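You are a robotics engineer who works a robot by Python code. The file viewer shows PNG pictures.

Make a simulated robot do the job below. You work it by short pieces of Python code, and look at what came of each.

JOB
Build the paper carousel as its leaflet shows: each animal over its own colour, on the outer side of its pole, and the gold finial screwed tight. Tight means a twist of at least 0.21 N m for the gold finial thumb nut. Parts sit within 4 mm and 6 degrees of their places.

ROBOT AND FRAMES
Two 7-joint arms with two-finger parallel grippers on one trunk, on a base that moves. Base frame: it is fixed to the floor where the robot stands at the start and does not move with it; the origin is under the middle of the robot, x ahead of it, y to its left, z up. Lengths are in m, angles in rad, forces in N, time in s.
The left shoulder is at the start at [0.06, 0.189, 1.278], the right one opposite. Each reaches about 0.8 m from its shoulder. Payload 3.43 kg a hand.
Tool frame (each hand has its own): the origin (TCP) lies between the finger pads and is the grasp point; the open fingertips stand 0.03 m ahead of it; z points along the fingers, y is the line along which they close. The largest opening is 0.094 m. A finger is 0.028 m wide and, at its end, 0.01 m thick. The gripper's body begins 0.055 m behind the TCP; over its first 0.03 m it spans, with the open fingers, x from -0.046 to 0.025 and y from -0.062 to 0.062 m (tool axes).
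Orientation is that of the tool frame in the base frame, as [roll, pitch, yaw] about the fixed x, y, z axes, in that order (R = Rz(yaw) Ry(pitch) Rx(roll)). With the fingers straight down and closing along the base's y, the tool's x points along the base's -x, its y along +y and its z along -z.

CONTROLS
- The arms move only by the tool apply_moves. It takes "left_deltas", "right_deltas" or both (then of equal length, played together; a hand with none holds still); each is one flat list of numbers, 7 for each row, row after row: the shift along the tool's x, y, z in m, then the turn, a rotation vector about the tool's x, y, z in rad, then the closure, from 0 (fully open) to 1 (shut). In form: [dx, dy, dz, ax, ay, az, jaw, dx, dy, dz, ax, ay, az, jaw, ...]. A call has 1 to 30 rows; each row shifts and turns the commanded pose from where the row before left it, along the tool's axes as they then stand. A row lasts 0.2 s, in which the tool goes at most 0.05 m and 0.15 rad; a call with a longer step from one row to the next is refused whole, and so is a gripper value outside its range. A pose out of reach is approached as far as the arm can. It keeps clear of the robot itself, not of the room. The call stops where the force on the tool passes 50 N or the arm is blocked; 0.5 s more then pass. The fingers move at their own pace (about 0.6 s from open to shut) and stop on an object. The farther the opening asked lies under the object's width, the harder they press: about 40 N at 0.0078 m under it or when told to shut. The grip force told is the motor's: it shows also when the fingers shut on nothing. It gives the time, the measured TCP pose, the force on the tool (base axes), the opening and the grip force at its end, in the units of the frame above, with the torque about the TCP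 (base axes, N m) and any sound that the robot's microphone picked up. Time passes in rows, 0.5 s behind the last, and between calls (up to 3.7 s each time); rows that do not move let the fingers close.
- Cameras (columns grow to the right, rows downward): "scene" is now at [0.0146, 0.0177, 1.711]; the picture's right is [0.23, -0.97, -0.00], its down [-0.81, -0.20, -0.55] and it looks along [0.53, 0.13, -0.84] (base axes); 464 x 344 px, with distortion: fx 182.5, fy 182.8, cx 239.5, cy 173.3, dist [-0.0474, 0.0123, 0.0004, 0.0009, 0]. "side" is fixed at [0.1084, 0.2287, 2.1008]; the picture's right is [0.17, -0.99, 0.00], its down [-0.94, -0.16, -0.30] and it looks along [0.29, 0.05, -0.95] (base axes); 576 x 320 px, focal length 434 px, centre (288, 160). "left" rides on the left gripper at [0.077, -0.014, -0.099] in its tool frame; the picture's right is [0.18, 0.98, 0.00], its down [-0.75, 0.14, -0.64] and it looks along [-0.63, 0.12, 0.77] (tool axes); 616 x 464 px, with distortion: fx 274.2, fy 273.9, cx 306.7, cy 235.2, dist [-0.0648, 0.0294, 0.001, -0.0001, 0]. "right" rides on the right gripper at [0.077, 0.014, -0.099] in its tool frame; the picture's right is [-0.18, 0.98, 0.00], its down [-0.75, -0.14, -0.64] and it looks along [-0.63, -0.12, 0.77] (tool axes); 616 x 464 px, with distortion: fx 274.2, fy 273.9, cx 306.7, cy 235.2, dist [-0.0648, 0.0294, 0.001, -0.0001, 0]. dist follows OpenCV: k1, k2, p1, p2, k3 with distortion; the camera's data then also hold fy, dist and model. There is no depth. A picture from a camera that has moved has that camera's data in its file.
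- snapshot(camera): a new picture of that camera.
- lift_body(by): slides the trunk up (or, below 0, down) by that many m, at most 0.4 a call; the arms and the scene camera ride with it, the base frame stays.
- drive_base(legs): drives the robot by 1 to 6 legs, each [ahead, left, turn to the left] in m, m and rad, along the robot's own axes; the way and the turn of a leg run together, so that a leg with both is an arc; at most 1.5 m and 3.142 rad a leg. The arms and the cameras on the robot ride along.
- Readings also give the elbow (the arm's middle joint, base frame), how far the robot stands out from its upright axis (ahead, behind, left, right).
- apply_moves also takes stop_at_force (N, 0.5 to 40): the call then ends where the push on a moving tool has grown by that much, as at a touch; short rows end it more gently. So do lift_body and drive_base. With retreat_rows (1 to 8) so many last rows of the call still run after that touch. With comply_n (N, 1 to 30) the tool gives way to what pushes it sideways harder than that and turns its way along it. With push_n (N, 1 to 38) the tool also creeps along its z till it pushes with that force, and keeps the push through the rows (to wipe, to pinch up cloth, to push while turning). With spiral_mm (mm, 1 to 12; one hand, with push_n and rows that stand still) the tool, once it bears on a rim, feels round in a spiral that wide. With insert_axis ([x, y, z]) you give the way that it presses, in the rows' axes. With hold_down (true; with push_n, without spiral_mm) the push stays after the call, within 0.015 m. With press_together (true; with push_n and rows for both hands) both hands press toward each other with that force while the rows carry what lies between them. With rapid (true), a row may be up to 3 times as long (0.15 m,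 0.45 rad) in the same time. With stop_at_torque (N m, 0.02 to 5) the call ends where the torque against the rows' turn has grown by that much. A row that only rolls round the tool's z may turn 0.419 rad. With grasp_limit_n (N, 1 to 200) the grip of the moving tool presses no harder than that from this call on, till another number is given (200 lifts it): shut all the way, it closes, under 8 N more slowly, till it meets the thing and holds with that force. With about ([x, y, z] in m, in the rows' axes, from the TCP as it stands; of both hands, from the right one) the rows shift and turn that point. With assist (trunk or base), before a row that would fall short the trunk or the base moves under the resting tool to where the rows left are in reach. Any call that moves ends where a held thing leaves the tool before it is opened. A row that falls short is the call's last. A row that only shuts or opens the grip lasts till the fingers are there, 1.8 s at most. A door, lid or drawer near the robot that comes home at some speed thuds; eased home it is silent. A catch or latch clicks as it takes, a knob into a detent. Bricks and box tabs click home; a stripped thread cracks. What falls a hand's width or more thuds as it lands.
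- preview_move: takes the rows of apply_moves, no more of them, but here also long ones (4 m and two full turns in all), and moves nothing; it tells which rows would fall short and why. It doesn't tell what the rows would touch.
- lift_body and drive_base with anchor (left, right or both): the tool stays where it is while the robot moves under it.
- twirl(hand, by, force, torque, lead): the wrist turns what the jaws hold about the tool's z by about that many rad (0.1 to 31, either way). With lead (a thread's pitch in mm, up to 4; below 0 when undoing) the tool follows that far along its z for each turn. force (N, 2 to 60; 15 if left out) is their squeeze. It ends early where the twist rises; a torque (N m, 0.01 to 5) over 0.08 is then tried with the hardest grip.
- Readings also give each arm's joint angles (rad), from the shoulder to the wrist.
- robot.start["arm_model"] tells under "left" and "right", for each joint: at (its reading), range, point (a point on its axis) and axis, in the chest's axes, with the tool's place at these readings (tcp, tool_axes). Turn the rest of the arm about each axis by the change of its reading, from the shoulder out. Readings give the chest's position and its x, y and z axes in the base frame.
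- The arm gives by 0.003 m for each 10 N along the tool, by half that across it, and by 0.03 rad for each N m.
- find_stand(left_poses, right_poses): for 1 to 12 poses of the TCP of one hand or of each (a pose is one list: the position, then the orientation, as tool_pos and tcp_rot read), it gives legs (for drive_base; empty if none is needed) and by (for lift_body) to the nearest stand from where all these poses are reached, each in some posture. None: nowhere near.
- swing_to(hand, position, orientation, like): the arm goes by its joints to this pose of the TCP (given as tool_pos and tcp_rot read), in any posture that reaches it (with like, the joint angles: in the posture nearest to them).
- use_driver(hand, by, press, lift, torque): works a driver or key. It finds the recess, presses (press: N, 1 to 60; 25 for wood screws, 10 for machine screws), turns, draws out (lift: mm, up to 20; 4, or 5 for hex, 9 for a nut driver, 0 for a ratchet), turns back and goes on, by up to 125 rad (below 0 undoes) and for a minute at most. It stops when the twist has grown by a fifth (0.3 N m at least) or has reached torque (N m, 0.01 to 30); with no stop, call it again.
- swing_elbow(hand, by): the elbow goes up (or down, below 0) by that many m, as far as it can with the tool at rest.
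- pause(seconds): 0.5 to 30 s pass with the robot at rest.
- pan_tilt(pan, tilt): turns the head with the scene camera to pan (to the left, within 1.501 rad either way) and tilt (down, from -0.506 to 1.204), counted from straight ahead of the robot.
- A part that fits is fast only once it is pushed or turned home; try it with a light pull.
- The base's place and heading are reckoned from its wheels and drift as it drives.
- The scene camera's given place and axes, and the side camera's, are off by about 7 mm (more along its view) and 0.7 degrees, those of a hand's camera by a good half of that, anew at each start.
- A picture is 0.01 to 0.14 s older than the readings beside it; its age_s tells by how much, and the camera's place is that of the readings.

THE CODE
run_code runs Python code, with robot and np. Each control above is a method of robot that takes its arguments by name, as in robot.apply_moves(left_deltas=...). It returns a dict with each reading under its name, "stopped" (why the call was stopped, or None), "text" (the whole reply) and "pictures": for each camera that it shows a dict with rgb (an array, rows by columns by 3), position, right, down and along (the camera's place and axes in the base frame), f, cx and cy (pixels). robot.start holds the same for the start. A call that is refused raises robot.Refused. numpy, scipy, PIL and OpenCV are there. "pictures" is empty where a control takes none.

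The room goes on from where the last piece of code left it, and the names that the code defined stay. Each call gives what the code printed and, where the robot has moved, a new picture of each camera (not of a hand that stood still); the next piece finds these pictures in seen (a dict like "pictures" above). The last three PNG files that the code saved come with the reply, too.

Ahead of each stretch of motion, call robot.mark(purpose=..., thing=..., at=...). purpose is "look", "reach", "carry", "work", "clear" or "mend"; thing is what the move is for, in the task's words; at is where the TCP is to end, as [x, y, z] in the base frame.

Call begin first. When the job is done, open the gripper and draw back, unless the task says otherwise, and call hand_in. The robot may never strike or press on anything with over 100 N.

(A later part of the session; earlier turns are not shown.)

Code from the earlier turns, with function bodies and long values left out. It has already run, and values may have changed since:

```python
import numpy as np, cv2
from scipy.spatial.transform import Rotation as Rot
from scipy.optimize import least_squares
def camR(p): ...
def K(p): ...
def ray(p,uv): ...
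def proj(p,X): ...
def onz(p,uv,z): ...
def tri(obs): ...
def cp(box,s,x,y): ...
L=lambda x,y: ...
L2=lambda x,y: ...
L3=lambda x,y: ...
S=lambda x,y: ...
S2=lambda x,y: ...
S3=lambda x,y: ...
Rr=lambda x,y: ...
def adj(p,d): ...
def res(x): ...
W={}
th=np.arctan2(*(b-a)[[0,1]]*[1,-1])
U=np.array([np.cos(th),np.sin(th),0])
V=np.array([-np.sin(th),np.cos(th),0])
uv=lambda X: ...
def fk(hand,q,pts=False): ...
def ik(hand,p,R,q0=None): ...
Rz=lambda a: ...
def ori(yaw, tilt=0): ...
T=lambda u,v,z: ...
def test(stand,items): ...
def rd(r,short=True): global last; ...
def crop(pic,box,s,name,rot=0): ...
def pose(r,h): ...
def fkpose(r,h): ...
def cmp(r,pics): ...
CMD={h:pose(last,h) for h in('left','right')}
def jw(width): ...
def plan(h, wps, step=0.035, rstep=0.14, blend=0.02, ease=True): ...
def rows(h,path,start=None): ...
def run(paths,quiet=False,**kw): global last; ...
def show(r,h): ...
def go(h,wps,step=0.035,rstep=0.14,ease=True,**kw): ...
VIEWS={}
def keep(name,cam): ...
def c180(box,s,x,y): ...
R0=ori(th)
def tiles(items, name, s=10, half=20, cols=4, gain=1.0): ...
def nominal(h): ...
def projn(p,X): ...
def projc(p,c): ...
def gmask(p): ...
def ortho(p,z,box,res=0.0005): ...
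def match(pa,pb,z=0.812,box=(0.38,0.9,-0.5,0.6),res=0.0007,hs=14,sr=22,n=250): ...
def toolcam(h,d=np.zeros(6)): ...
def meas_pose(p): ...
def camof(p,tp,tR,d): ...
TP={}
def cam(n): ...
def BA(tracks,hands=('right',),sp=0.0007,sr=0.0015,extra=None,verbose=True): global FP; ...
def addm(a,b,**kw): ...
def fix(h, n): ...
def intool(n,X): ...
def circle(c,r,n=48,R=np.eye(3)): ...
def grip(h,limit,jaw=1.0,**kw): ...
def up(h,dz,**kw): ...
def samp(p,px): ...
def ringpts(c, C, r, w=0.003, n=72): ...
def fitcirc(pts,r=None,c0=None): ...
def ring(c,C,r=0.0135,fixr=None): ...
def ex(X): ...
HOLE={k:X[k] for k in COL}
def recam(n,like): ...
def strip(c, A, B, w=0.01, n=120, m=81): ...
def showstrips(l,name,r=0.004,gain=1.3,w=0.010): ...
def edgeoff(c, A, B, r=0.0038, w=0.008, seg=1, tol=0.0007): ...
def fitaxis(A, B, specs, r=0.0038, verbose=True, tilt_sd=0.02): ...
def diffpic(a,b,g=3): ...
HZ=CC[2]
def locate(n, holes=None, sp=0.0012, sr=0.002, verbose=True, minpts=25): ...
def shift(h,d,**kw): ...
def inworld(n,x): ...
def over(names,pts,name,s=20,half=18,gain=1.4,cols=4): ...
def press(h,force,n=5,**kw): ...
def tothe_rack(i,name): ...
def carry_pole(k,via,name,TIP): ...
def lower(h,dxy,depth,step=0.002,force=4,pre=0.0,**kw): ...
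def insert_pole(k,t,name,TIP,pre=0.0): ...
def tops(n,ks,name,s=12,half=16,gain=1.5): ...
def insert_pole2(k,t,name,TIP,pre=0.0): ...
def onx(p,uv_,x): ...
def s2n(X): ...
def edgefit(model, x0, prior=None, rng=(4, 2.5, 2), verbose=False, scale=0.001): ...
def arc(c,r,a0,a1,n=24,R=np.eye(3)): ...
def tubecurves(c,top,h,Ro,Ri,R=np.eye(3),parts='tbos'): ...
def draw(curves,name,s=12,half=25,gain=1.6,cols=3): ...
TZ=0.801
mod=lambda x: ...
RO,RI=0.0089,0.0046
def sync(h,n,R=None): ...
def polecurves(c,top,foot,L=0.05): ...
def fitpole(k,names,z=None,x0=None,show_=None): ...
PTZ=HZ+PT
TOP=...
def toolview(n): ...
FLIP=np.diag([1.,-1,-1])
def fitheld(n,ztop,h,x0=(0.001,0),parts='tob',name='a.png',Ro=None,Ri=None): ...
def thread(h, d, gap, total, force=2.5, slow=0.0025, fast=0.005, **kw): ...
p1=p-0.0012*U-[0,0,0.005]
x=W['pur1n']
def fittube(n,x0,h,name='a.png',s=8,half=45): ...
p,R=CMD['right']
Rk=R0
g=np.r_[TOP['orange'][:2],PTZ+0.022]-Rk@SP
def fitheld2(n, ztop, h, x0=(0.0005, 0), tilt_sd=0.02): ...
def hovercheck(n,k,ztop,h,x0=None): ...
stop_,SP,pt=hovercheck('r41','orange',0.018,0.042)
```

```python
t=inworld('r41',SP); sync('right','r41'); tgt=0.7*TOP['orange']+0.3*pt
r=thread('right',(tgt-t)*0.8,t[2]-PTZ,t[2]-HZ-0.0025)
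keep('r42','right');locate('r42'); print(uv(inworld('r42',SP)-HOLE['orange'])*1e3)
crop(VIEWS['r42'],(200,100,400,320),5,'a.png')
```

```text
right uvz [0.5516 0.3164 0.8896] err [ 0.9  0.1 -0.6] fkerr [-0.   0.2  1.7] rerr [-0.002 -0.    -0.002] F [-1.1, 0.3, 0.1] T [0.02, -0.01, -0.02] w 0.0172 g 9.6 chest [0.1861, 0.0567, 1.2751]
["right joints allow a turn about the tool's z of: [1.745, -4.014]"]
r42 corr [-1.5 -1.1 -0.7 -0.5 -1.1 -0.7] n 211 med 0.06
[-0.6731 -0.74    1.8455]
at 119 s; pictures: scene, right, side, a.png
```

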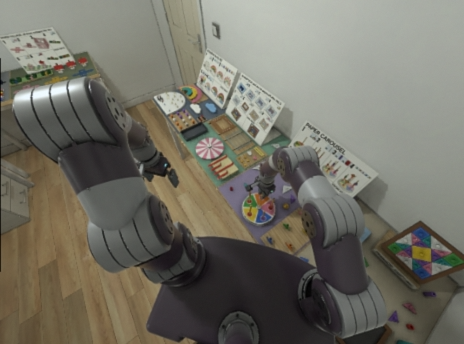

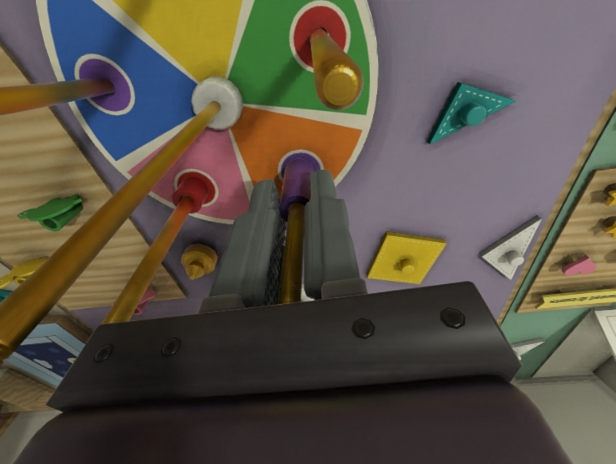

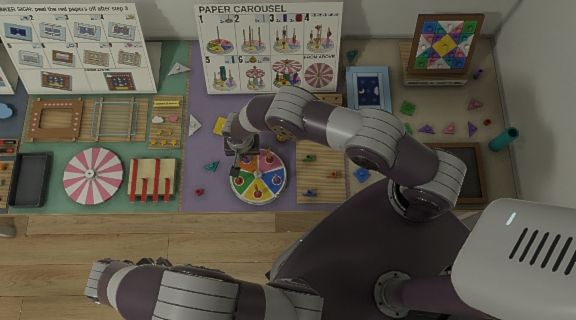

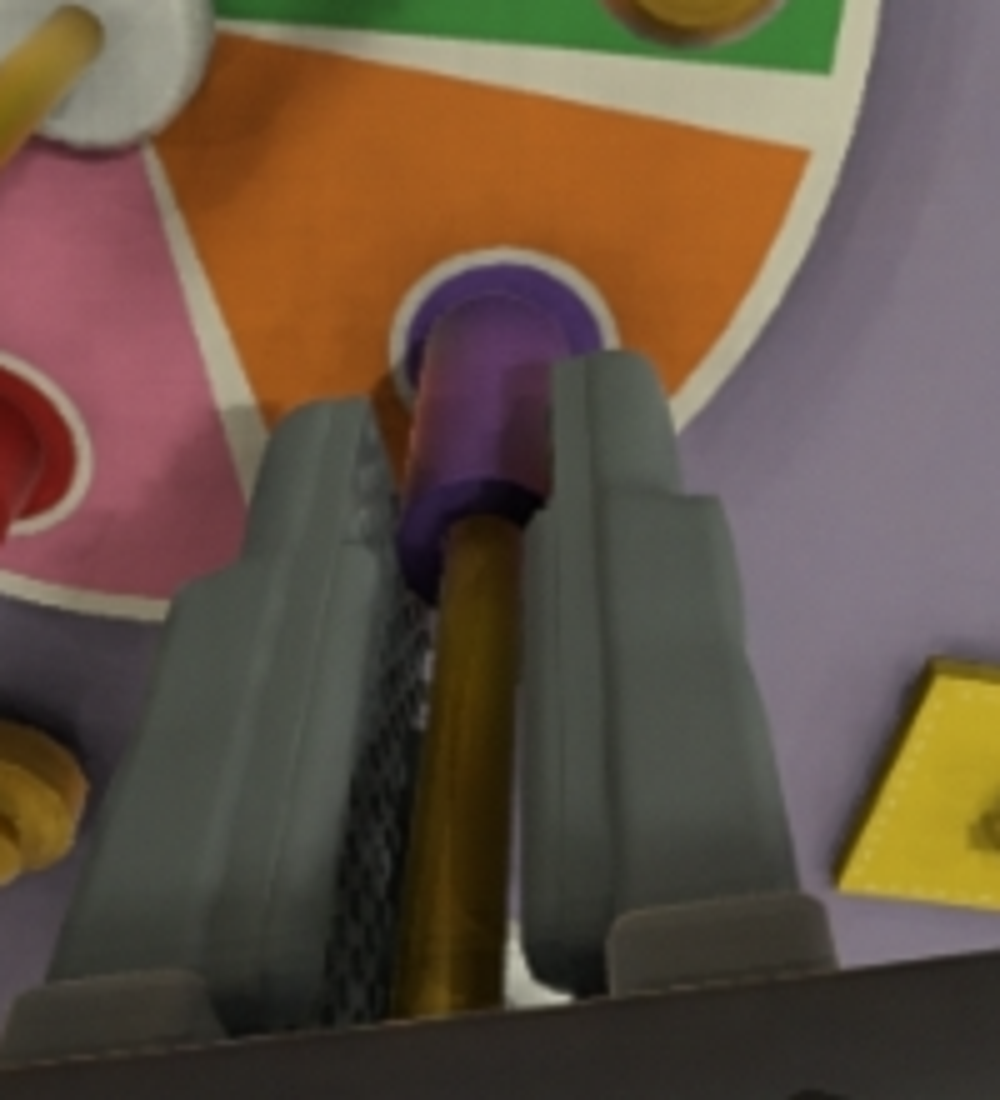

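```python
sync('right','r42'); p,R=CMD['right']; p1=p+0.0005*U+0.0005*V-[0,0,0.001]
robot.mark(purpose='clear',thing='purple spacer',at=(p1+[0,0,0.1]).tolist())
r=run({'right':[(p1,R,1.0),(p1,R,jw(0.028))]},quiet=True)
r=go('right',[(np.r_[p1[:2],0.985],)],step=0.03)
keep('r43','right');locate('r43'); tops('r43',['orange','pink','green'],'b.png',half=24,s=10)
RED2=fittube('r40',onz(cam('r40'),(94,157),TZ+0.016),0.016)
c=cam('r40'); print('table edge',uv(onz(c,(2,157),TZ)),uv(onz(c,(100,268),TZ)),'band',uv(onz(c,(2,137),TZ)))
print('col',uv(onz(cam('r40'),(3,8),TZ)))
```

```text
right uvz [0.5515 0.3182 0.9846] err [ 0.4  2.2 -0.4] fkerr [-0.6  1.9  1.8] rerr [-0.001 -0.002 -0.002] F [0.6, -0.3, 0.2] T [-0.04, -0.01, -0.01] w 0.0282 g 0.0 chest [0.186, 0.0565, 1.2751]
["right joints allow a turn about the tool's z of: [1.745, -4.014]"]
r43 corr [-1.3 -2.  -0.9 -0.2 -0.4 -0.9] n 233 med 0.08
[ 0.657  -0.4503  0.817 ] in tool [ 0.0396 -0.1058  0.0438]
table edge [ 0.6508 -0.5202  0.801 ] [ 0.75   -0.5275  0.801 ] band [ 0.6406 -0.5089  0.801 ]
col [ 0.5941 -0.4554  0.801 ]
at 122 s; pictures: scene, right, side, b.png, a.png
```

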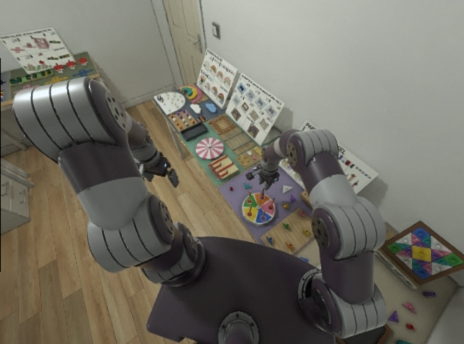

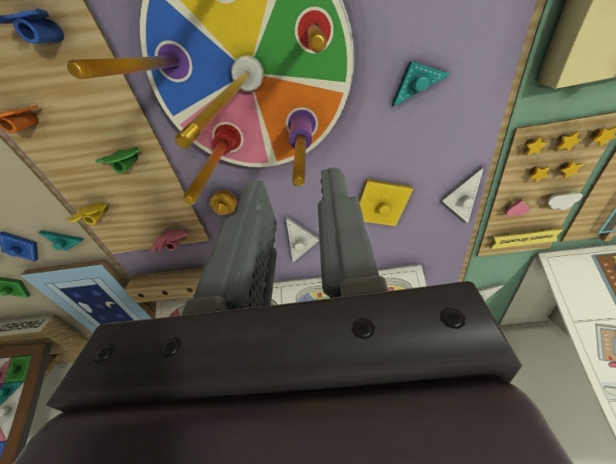

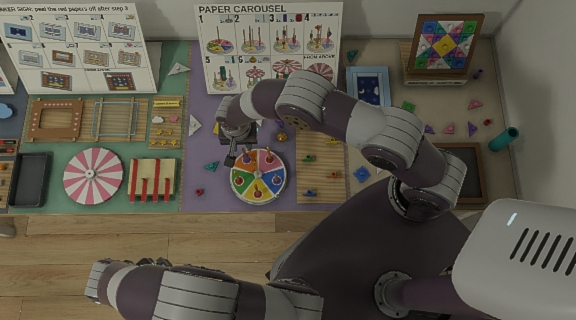

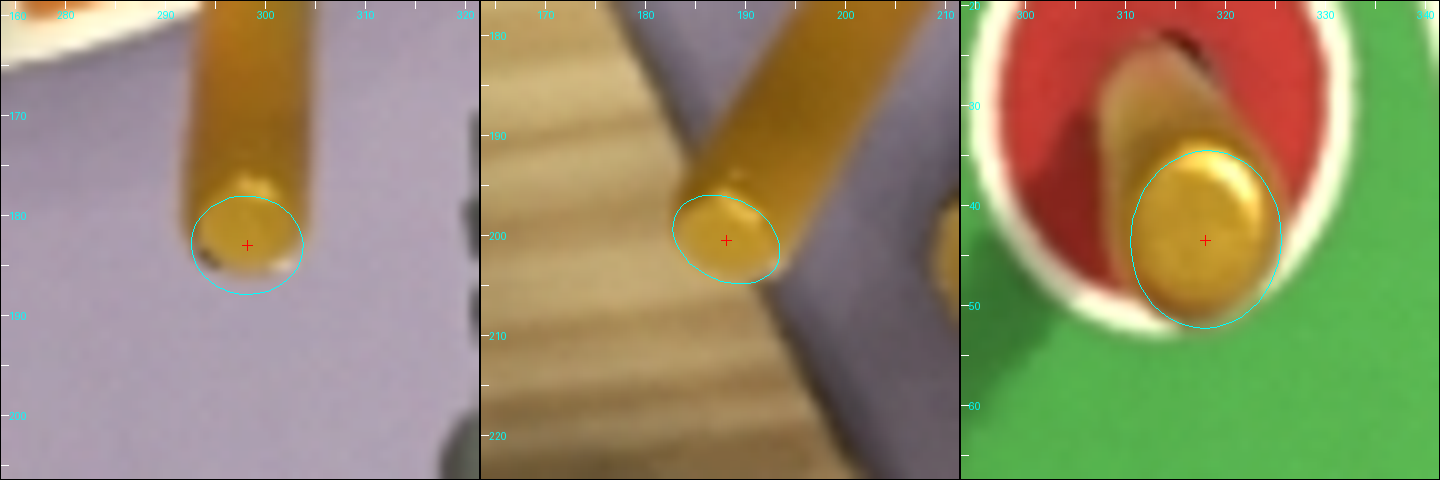

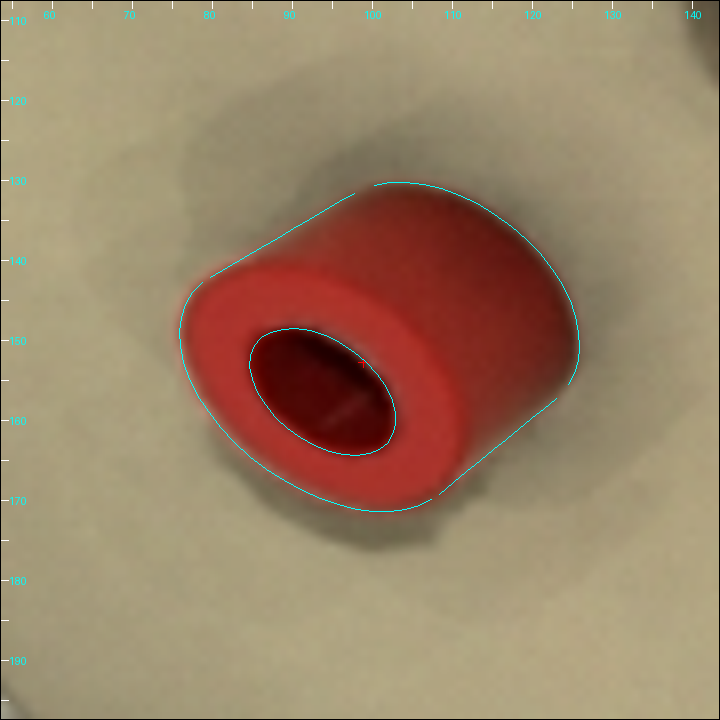

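```python
sync('right','r43'); p=CMD['right'][0]; Rk=ori(th-0.22)
g=np.r_[RED2[:2],TZ+0.016+0.019]
robot.mark(purpose='reach',thing='red spacer',at=g.tolist())
r=go('right',[(p+[0,0,0.03]-0.03*V+0.035*U,None,jw(0.03)),(T(0.62,0.15,1.01),),(T(0.665,-0.34,0.96),Rk),(g+[0,0,0.085]+0.012*V,),(g+[0,0,0.05]+0.003*V,)],step=0.04)
keep('r44','right'); X_=fittube('r44',RED2,0.016)
crop(VIEWS['r44'],(0,0,616,464),2,'b.png')
```

```text
right uvz [ 0.6598 -0.4496  0.8843] err [ 3.2 -1.8 -1.7] fkerr [ 3.2 -2.  -0.4] rerr [ 0.    -0.002 -0.005] F [0.0, 0.0, -0.4] T [0.02, 0.0, 0.0] w 0.0303 g 0.1 chest [0.188, 0.0536, 1.275]
["right joints allow a turn about the tool's z of: [3.665, -2.269]"]
[ 0.6561 -0.4506  0.817 ] in tool [ 0.003  -0.002   0.0676]
at 127 s; pictures: scene, right, side, a.png, b.png
```

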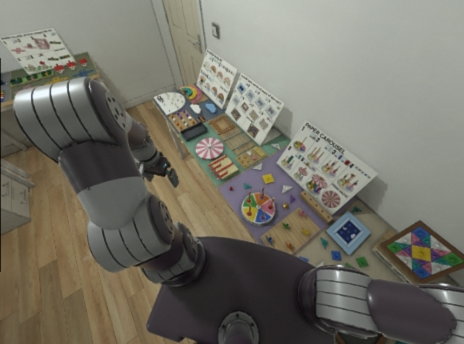

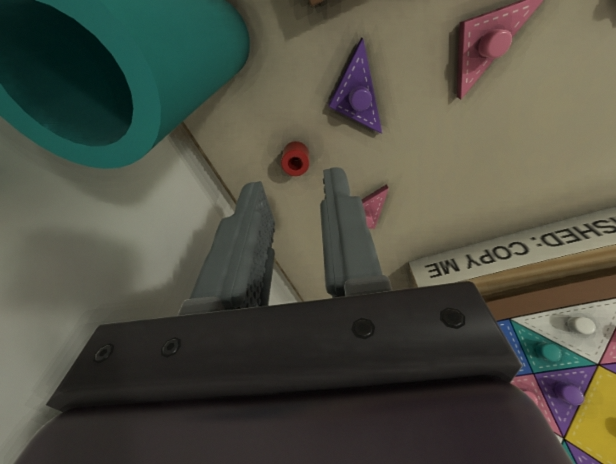

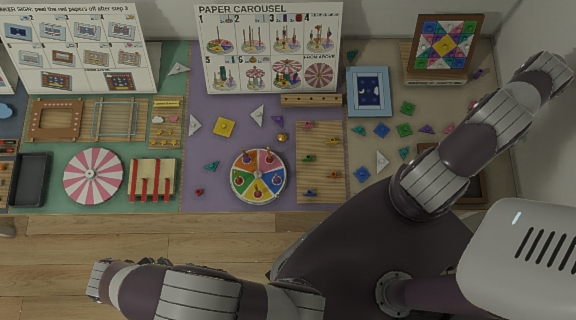

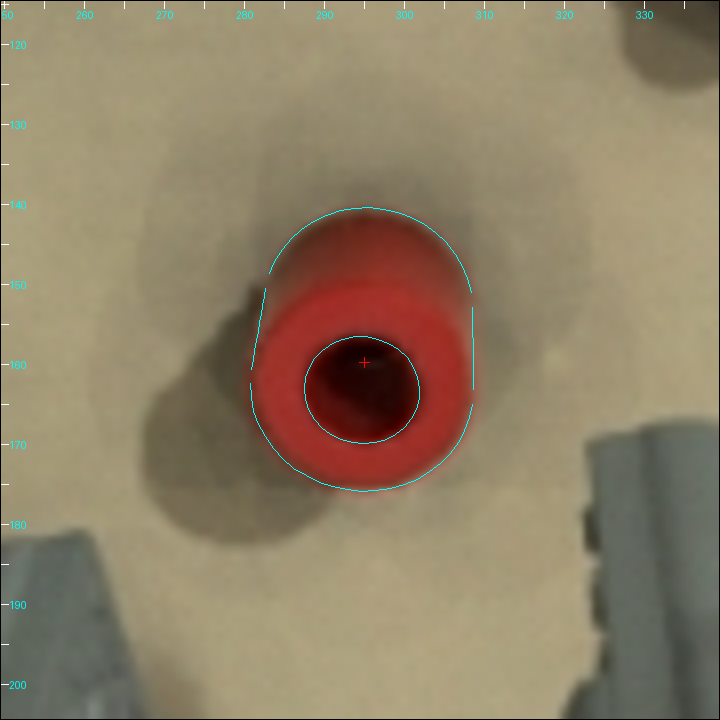

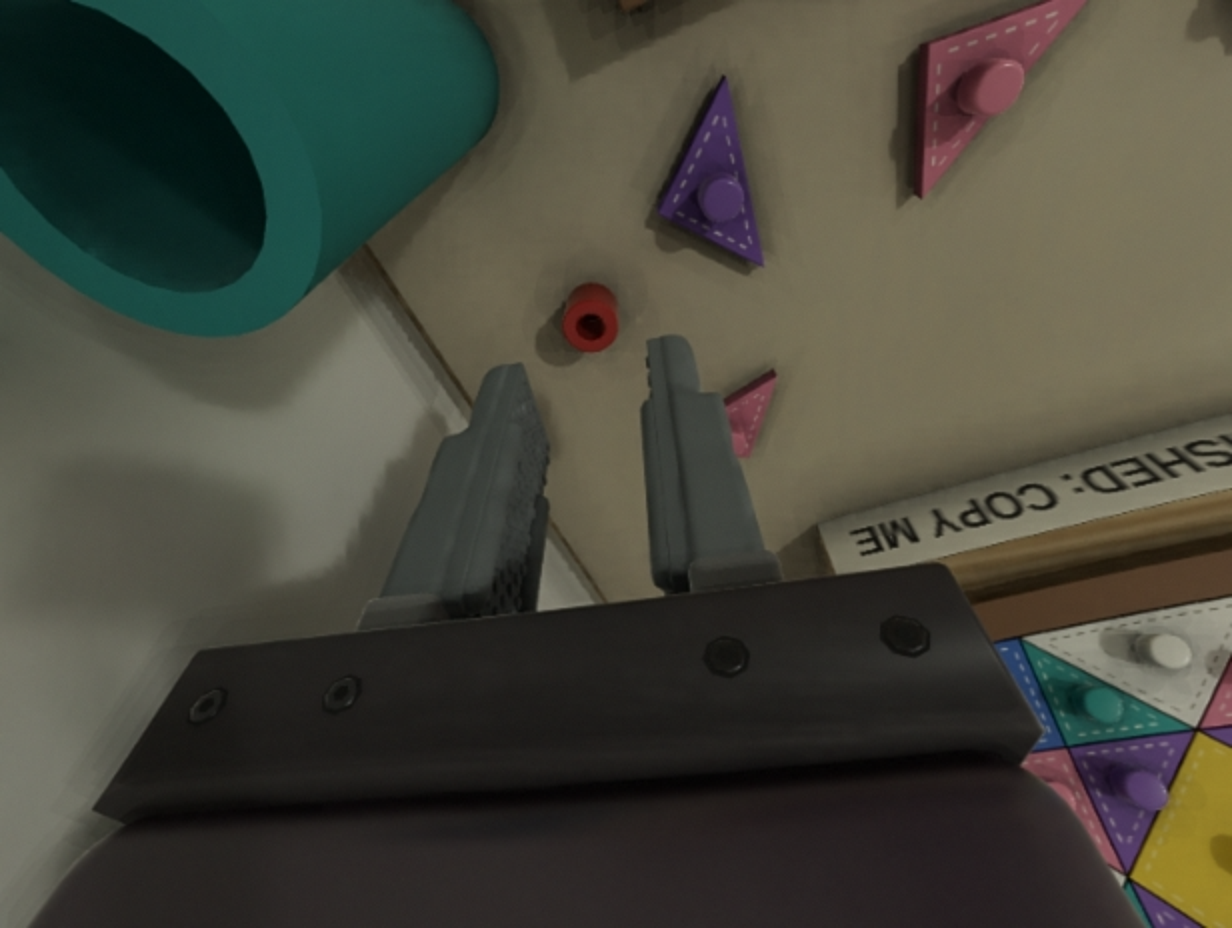

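```python
c=cam('r44')
top0=onz(c,(58,65),0.92); print(uv(top0))
def modc(x): return tubecurves(c,x[:3],x[2]-TZ,x[3],x[4])
best=None
for z in(0.912,0.916,0.92,0.924):
    pts=np.array([onz(c,p_,z) for p_ in [(133,110),(120,60),(80,20),(40,1),(100,146),(50,126),(10,85),(125,135)]]); C,r_,m=fitcirc(pts); 
    f=lambda x:np.linalg.norm(pts[:,:2]-x[:2],axis=1)-x[2]; s=least_squares(f,np.r_[pts[:,:2].mean(0),0.012])
    pts2=np.array([onz(c,p_,z) for p_ in [(160,110),(150,150),(110,168),(50,153),(2,118),(140,50)]]); ro=np.linalg.norm(pts2[:,:2]-s.x[:2],axis=1).mean()
    pb=np.array([onz(c,p_,TZ) for p_ in [(249,40),(243,15),(230,2),(243,63)]]); print(z,uv(np.r_[s.x[:2],0]),s.x[2],ro,np.linalg.norm(pb[:,:2]-s.x[:2],axis=1))
    if z==0.92: x0=np.r_[s.x[:2],z,ro,s.x[2]]
x=edgefit(modc,x0,rng=(6,4,2)); COLM=x; print(uv(x[:3]),x[3:],intool('r44',x[:3]))
tiles([(c,(125,90),[projn(c,X_) for _,X_ in modc(x)])],'a.png',s=4,half=135,gain=1.6)
```

```text
[ 0.5767 -0.4593  0.92  ]
0.912 [ 0.5787 -0.4664  0.    ] 0.013831351600746283 0.02049763545579436 [0.0221 0.0234 0.0222 0.0201]
0.916 [ 0.5793 -0.4633  0.    ] 0.013014675857570478 0.019287347252586896 [0.0189 0.0203 0.0197 0.0179]
0.92 [ 0.5799 -0.4601  0.    ] 0.012198000114390616 0.01807705904936534 [0.0158 0.0173 0.0174 0.0161]
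0.924 [ 0.5805 -0.4569  0.    ] 0.0113813243712163 0.01686677084615146 [0.0127 0.0144 0.0155 0.0147]
[ 0.5792 -0.4628  0.9178] [0.0187 0.013 ] [ 0.0751 -0.0309 -0.0334]
at 127 s; pictures: a.png
```

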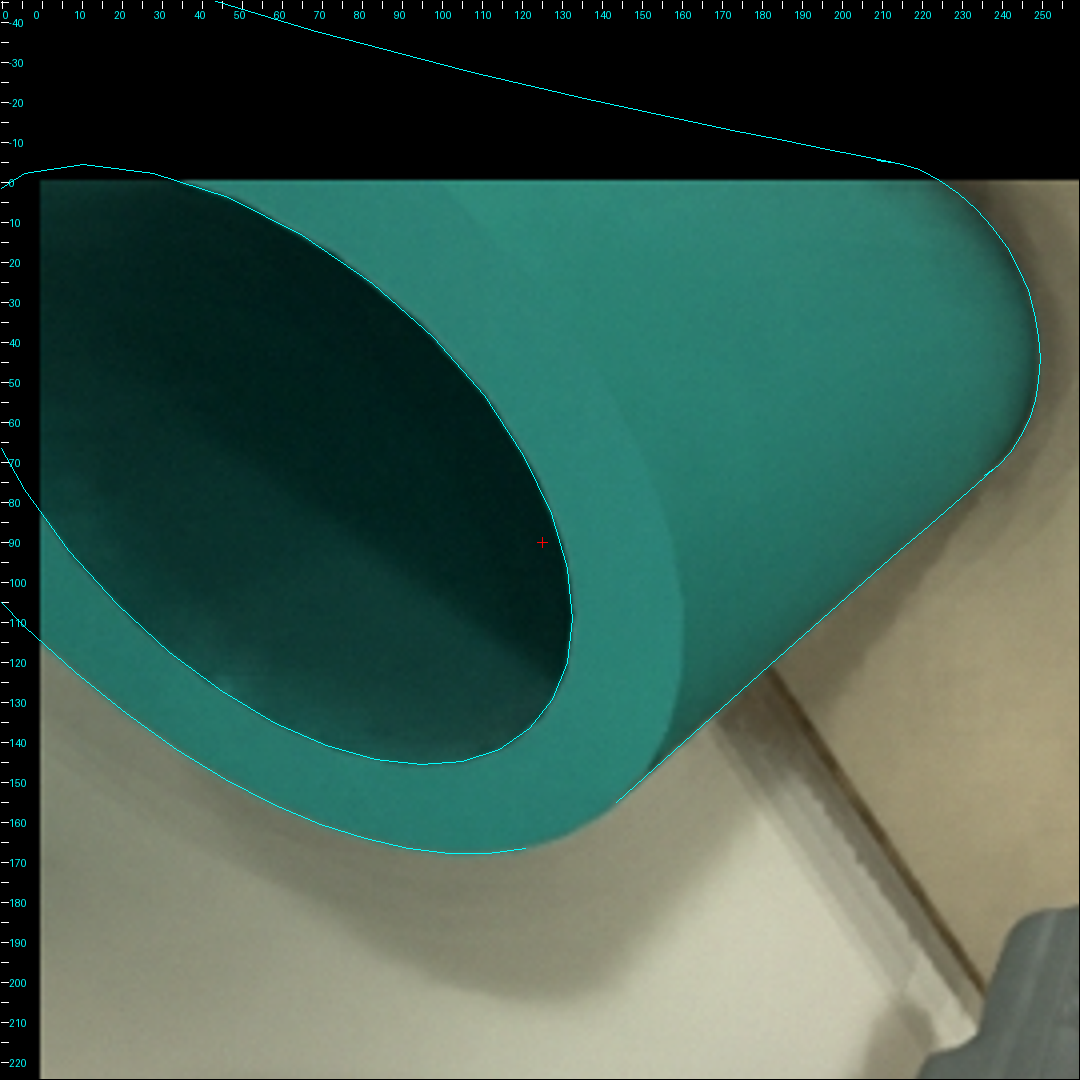

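```python
sync('right','r44'); Rk=ori(th-0.30); g=np.r_[X_[:2],TZ+0.016+0.0185]
r=go('right',[(g+[0,0,0.03],Rk),(g,)],step=0.01,stop_at_force=3)
keep('r45','right'); X_=fittube('r45',X_,0.016)
```

```text
right uvz [ 0.655  -0.4476  0.838 ] err [-1.6  2.7  2.5] fkerr [-1.   2.7  2.3] rerr [ 0.002 -0.002  0.   ] F [0.0, -0.2, -0.3] T [0.0, 0.02, 0.0] w 0.0303 g 0.1 chest [0.1883, 0.0533, 1.275]
["right joints allow a turn about the tool's z of: [3.491, -2.269]"]
[ 0.6565 -0.4488  0.817 ] in tool [-0.0015 -0.0012  0.0208]
at 130 s; pictures: scene, right, side, a.png
```

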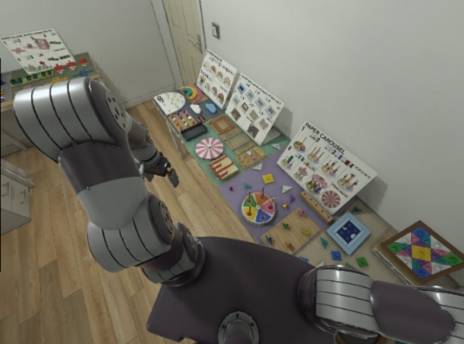

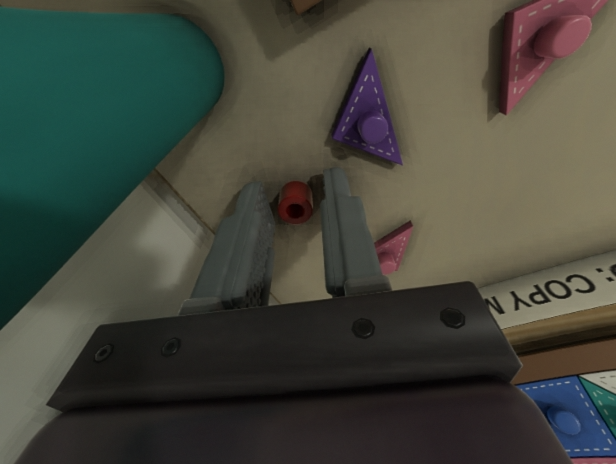

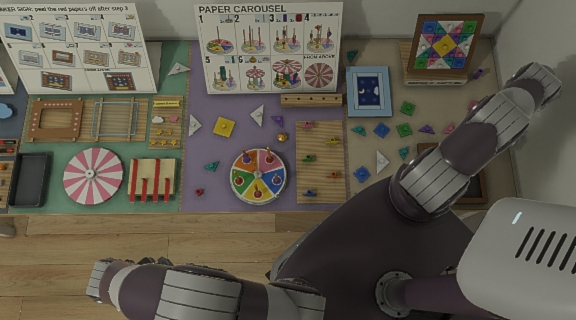

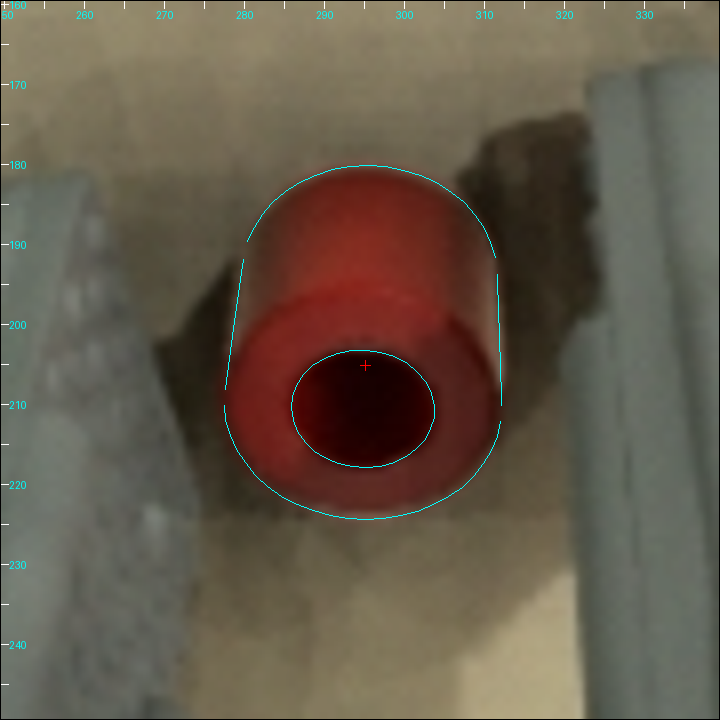

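```python
sync('right','r45'); p,R=CMD['right']
r=run({'right':[(p-0.0006*V,R,1.0)]},grasp_limit_n=12)
SP=np.array([-0.0015,0.0002,0.0365]); Rk=R0
g=np.r_[TOP['yellow'][:2],PTZ+0.022]-Rk@SP
robot.mark(purpose='carry',thing='red spacer',at=np.r_[g[:2],0.893].tolist())
r=go('right',[(p+[0,0,0.04]+0.003*V,),(p+[0,0,0.09]+0.03*V,),(T(0.63,-0.28,0.98),),(T(0.55,0.0,1.005),Rk),(T(0.45,0.22,1.007),),(g+[0,0,0.008],),(g,)],step=0.04)
stop_,SP,pt=hovercheck('r46','yellow',0.0205,0.016)
```

```text
right uvz [ 0.6555 -0.4481  0.8377] err [ 0.2 -0.3 -0.1] fkerr [ 0.  -0.9  0.4] rerr [ 0.006  0.    -0.001] F [1.0, 1.0, 1.4] T [0.0, 0.02, -0.02] w 0.0177 g 7.5 chest [0.1882, 0.0535, 1.275]
["right joints allow a turn about the tool's z of: [3.491, -2.269]"]
right uvz [0.4406 0.2816 0.9932] err [ 0.3 -1.8 -1.5] fkerr [ 0.3 -2.  -0.7] rerr [-0.004 -0.006 -0.002] F [0.2, 0.5, -1.3] T [-0.01, -0.04, 0.02] w 0.0177 g 7.8 chest [0.1867, 0.057, 1.2753]
["right joints allow a turn about the tool's z of: [1.571, -4.363]"]
r46 corr [-0.9 -0.9 -1.1  0.8  1.1 -0.5] n 215 med 0.06
held top [-0.0011  0.0003  0.0205] bottom [-0.0013  0.0004  0.0365] tilt [-0.0171 -0.01  ]
pole top - hole [ -0.3095  -0.1303 108.5043] vs map [-0.7202  0.0192  0.    ]
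off [-0.5474 -2.3331 19.4933]
at 137 s; pictures: scene, right, side, a.png
```

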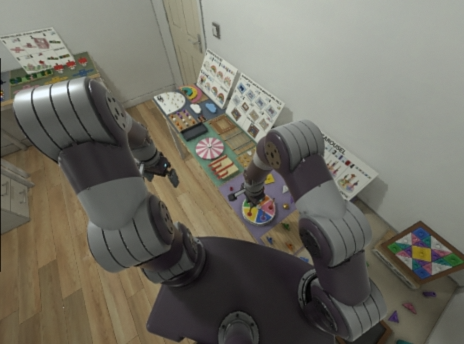

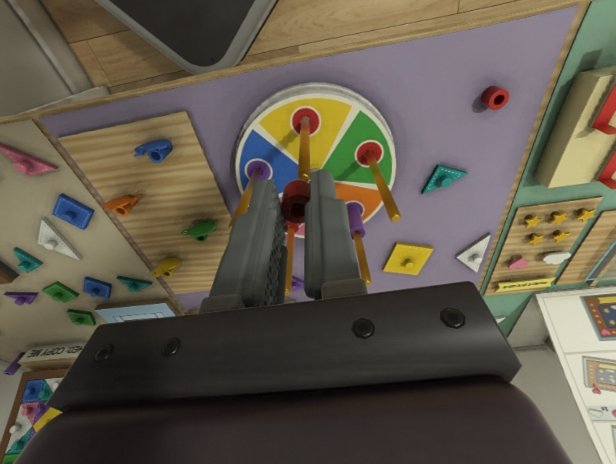

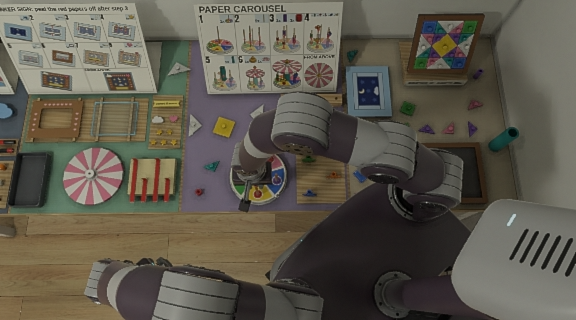

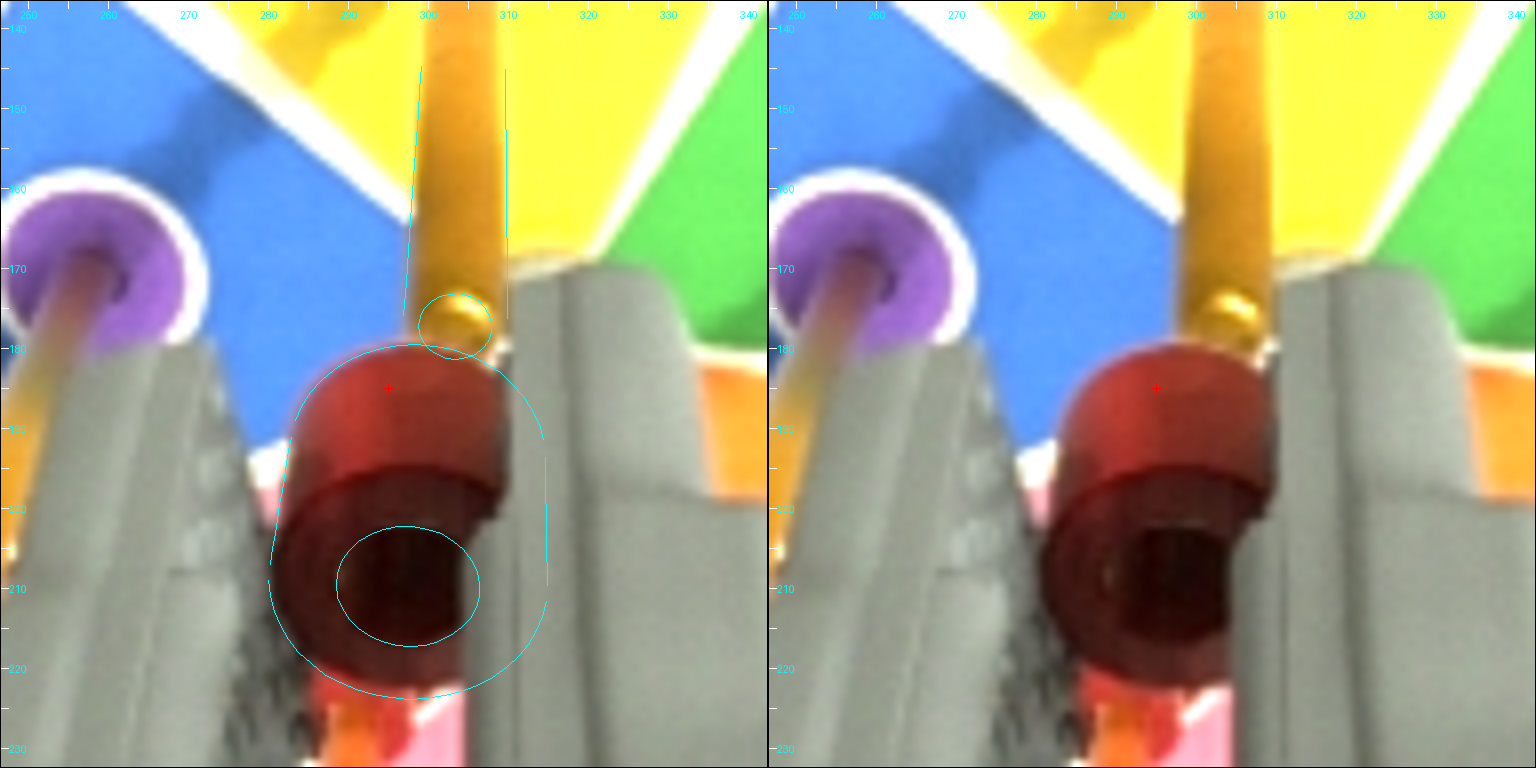

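```python
t=inworld('r46',SP); sync('right','r46'); tgt=0.5*TOP['yellow']+0.5*pt
r=thread('right',(tgt-t)*0.85,t[2]-PTZ,TP['r46'][0][2]-0.892)
keep('r47','right');locate('r47'); print(uv(inworld('r47',SP)-HOLE['yellow'])*1e3)
crop(VIEWS['r47'],(200,100,400,320),5,'a.png')
```

```text
right uvz [0.4425 0.2845 0.8934] err [1.9 1.9 1.4] fkerr [2.2 1.7 3.2] rerr [-0.004 -0.004 -0.002] F [-0.1, 0.9, 0.2] T [0.02, 0.02, -0.01] w 0.0177 g 7.5 chest [0.1868, 0.0572, 1.2753]
["right joints allow a turn about the tool's z of: [1.571, -4.363]"]
r47 corr [-0.5 -1.4 -0.   0.8  0.8 -0. ] n 166 med 0.06
[ 1.189  -0.518  30.0219]
at 142 s; pictures: scene, right, side, a.png
```

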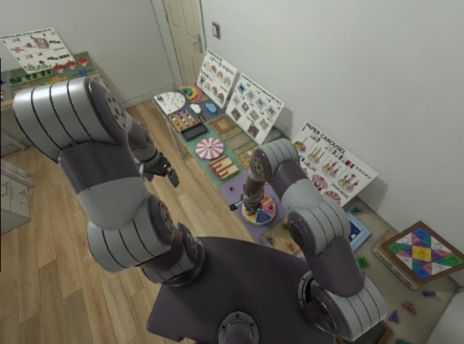

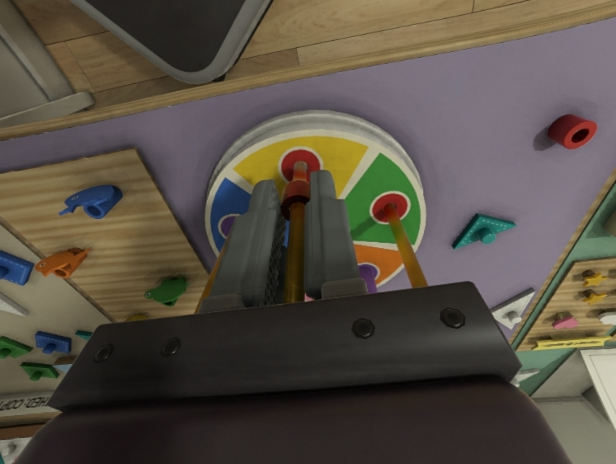

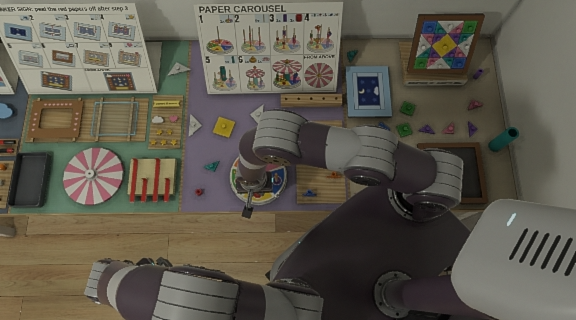

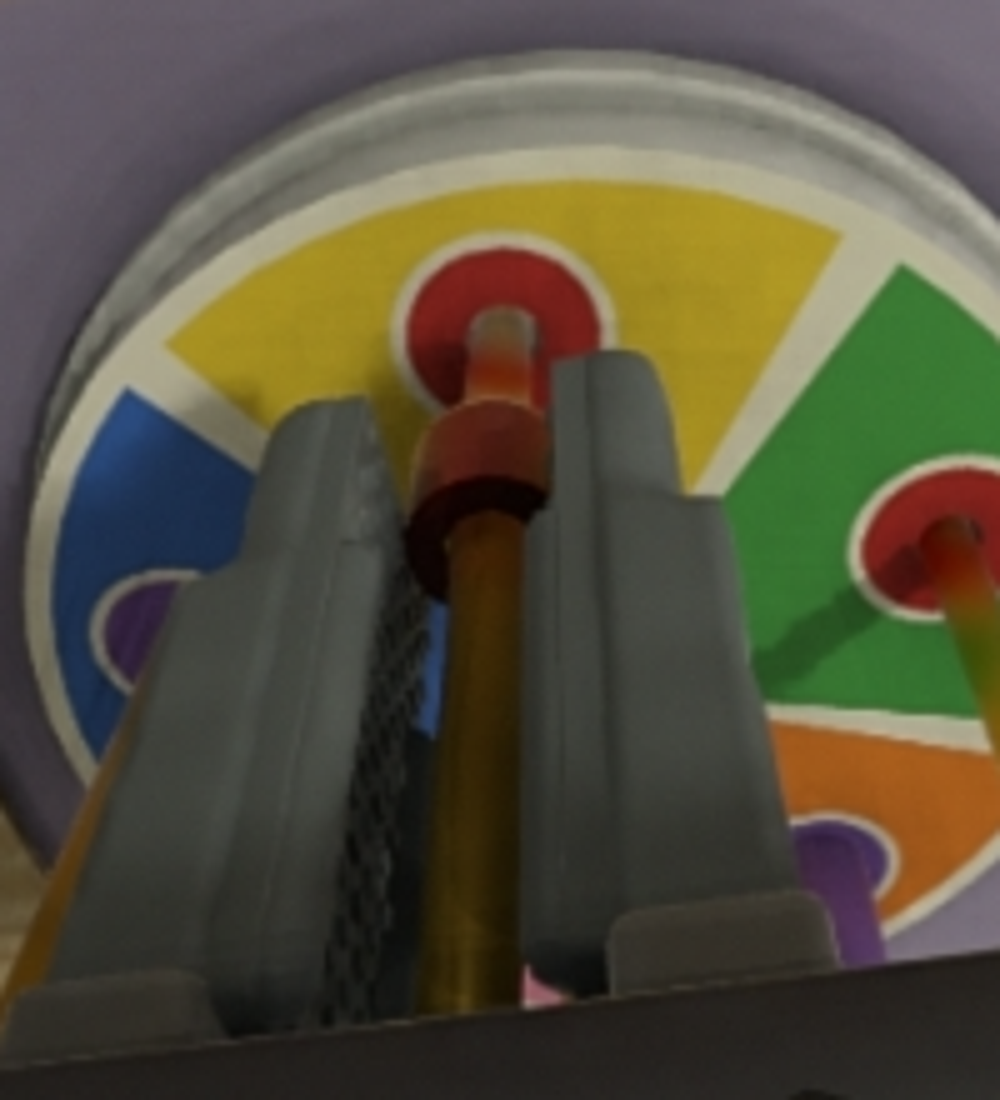

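```python
sync('right','r47'); p,R=CMD['right']; p1=p-0.0009*U+0.0004*V-[0,0,0.002]
robot.mark(purpose='clear',thing='red spacer',at=(p1+[0,0,0.1]).tolist())
r=run({'right':[(p1,R,1.0),(p1,R,jw(0.028))]},quiet=True)
r=go('right',[(np.r_[p1[:2],0.99],)],step=0.03)
keep('r48','right');locate('r48'); tops('r48',['yellow','green'],'c.png',half=24,s=10)
crop(VIEWS['r35'],(100,220,260,330),8,'a.png'); crop(VIEWS['r44'],(390,200,616,464),4,'b.png')
```

```text
right uvz [0.442  0.2845 0.9898] err [ 1.1  1.3 -0.2] fkerr [1.7 1.  1.2] rerr [-0.004 -0.006 -0.002] F [0.1, 0.4, -0.7] T [0.01, 0.01, -0.01] w 0.0284 g 0.0 chest [0.1867, 0.057, 1.2753]
["right joints allow a turn about the tool's z of: [1.571, -4.363]"]
r48 corr [-1.1 -0.8 -0.2 -0.1 -3.4 -2. ] n 219 med 0.08
at 144 s; pictures: scene, right, side, c.png, a.png, b.png
```

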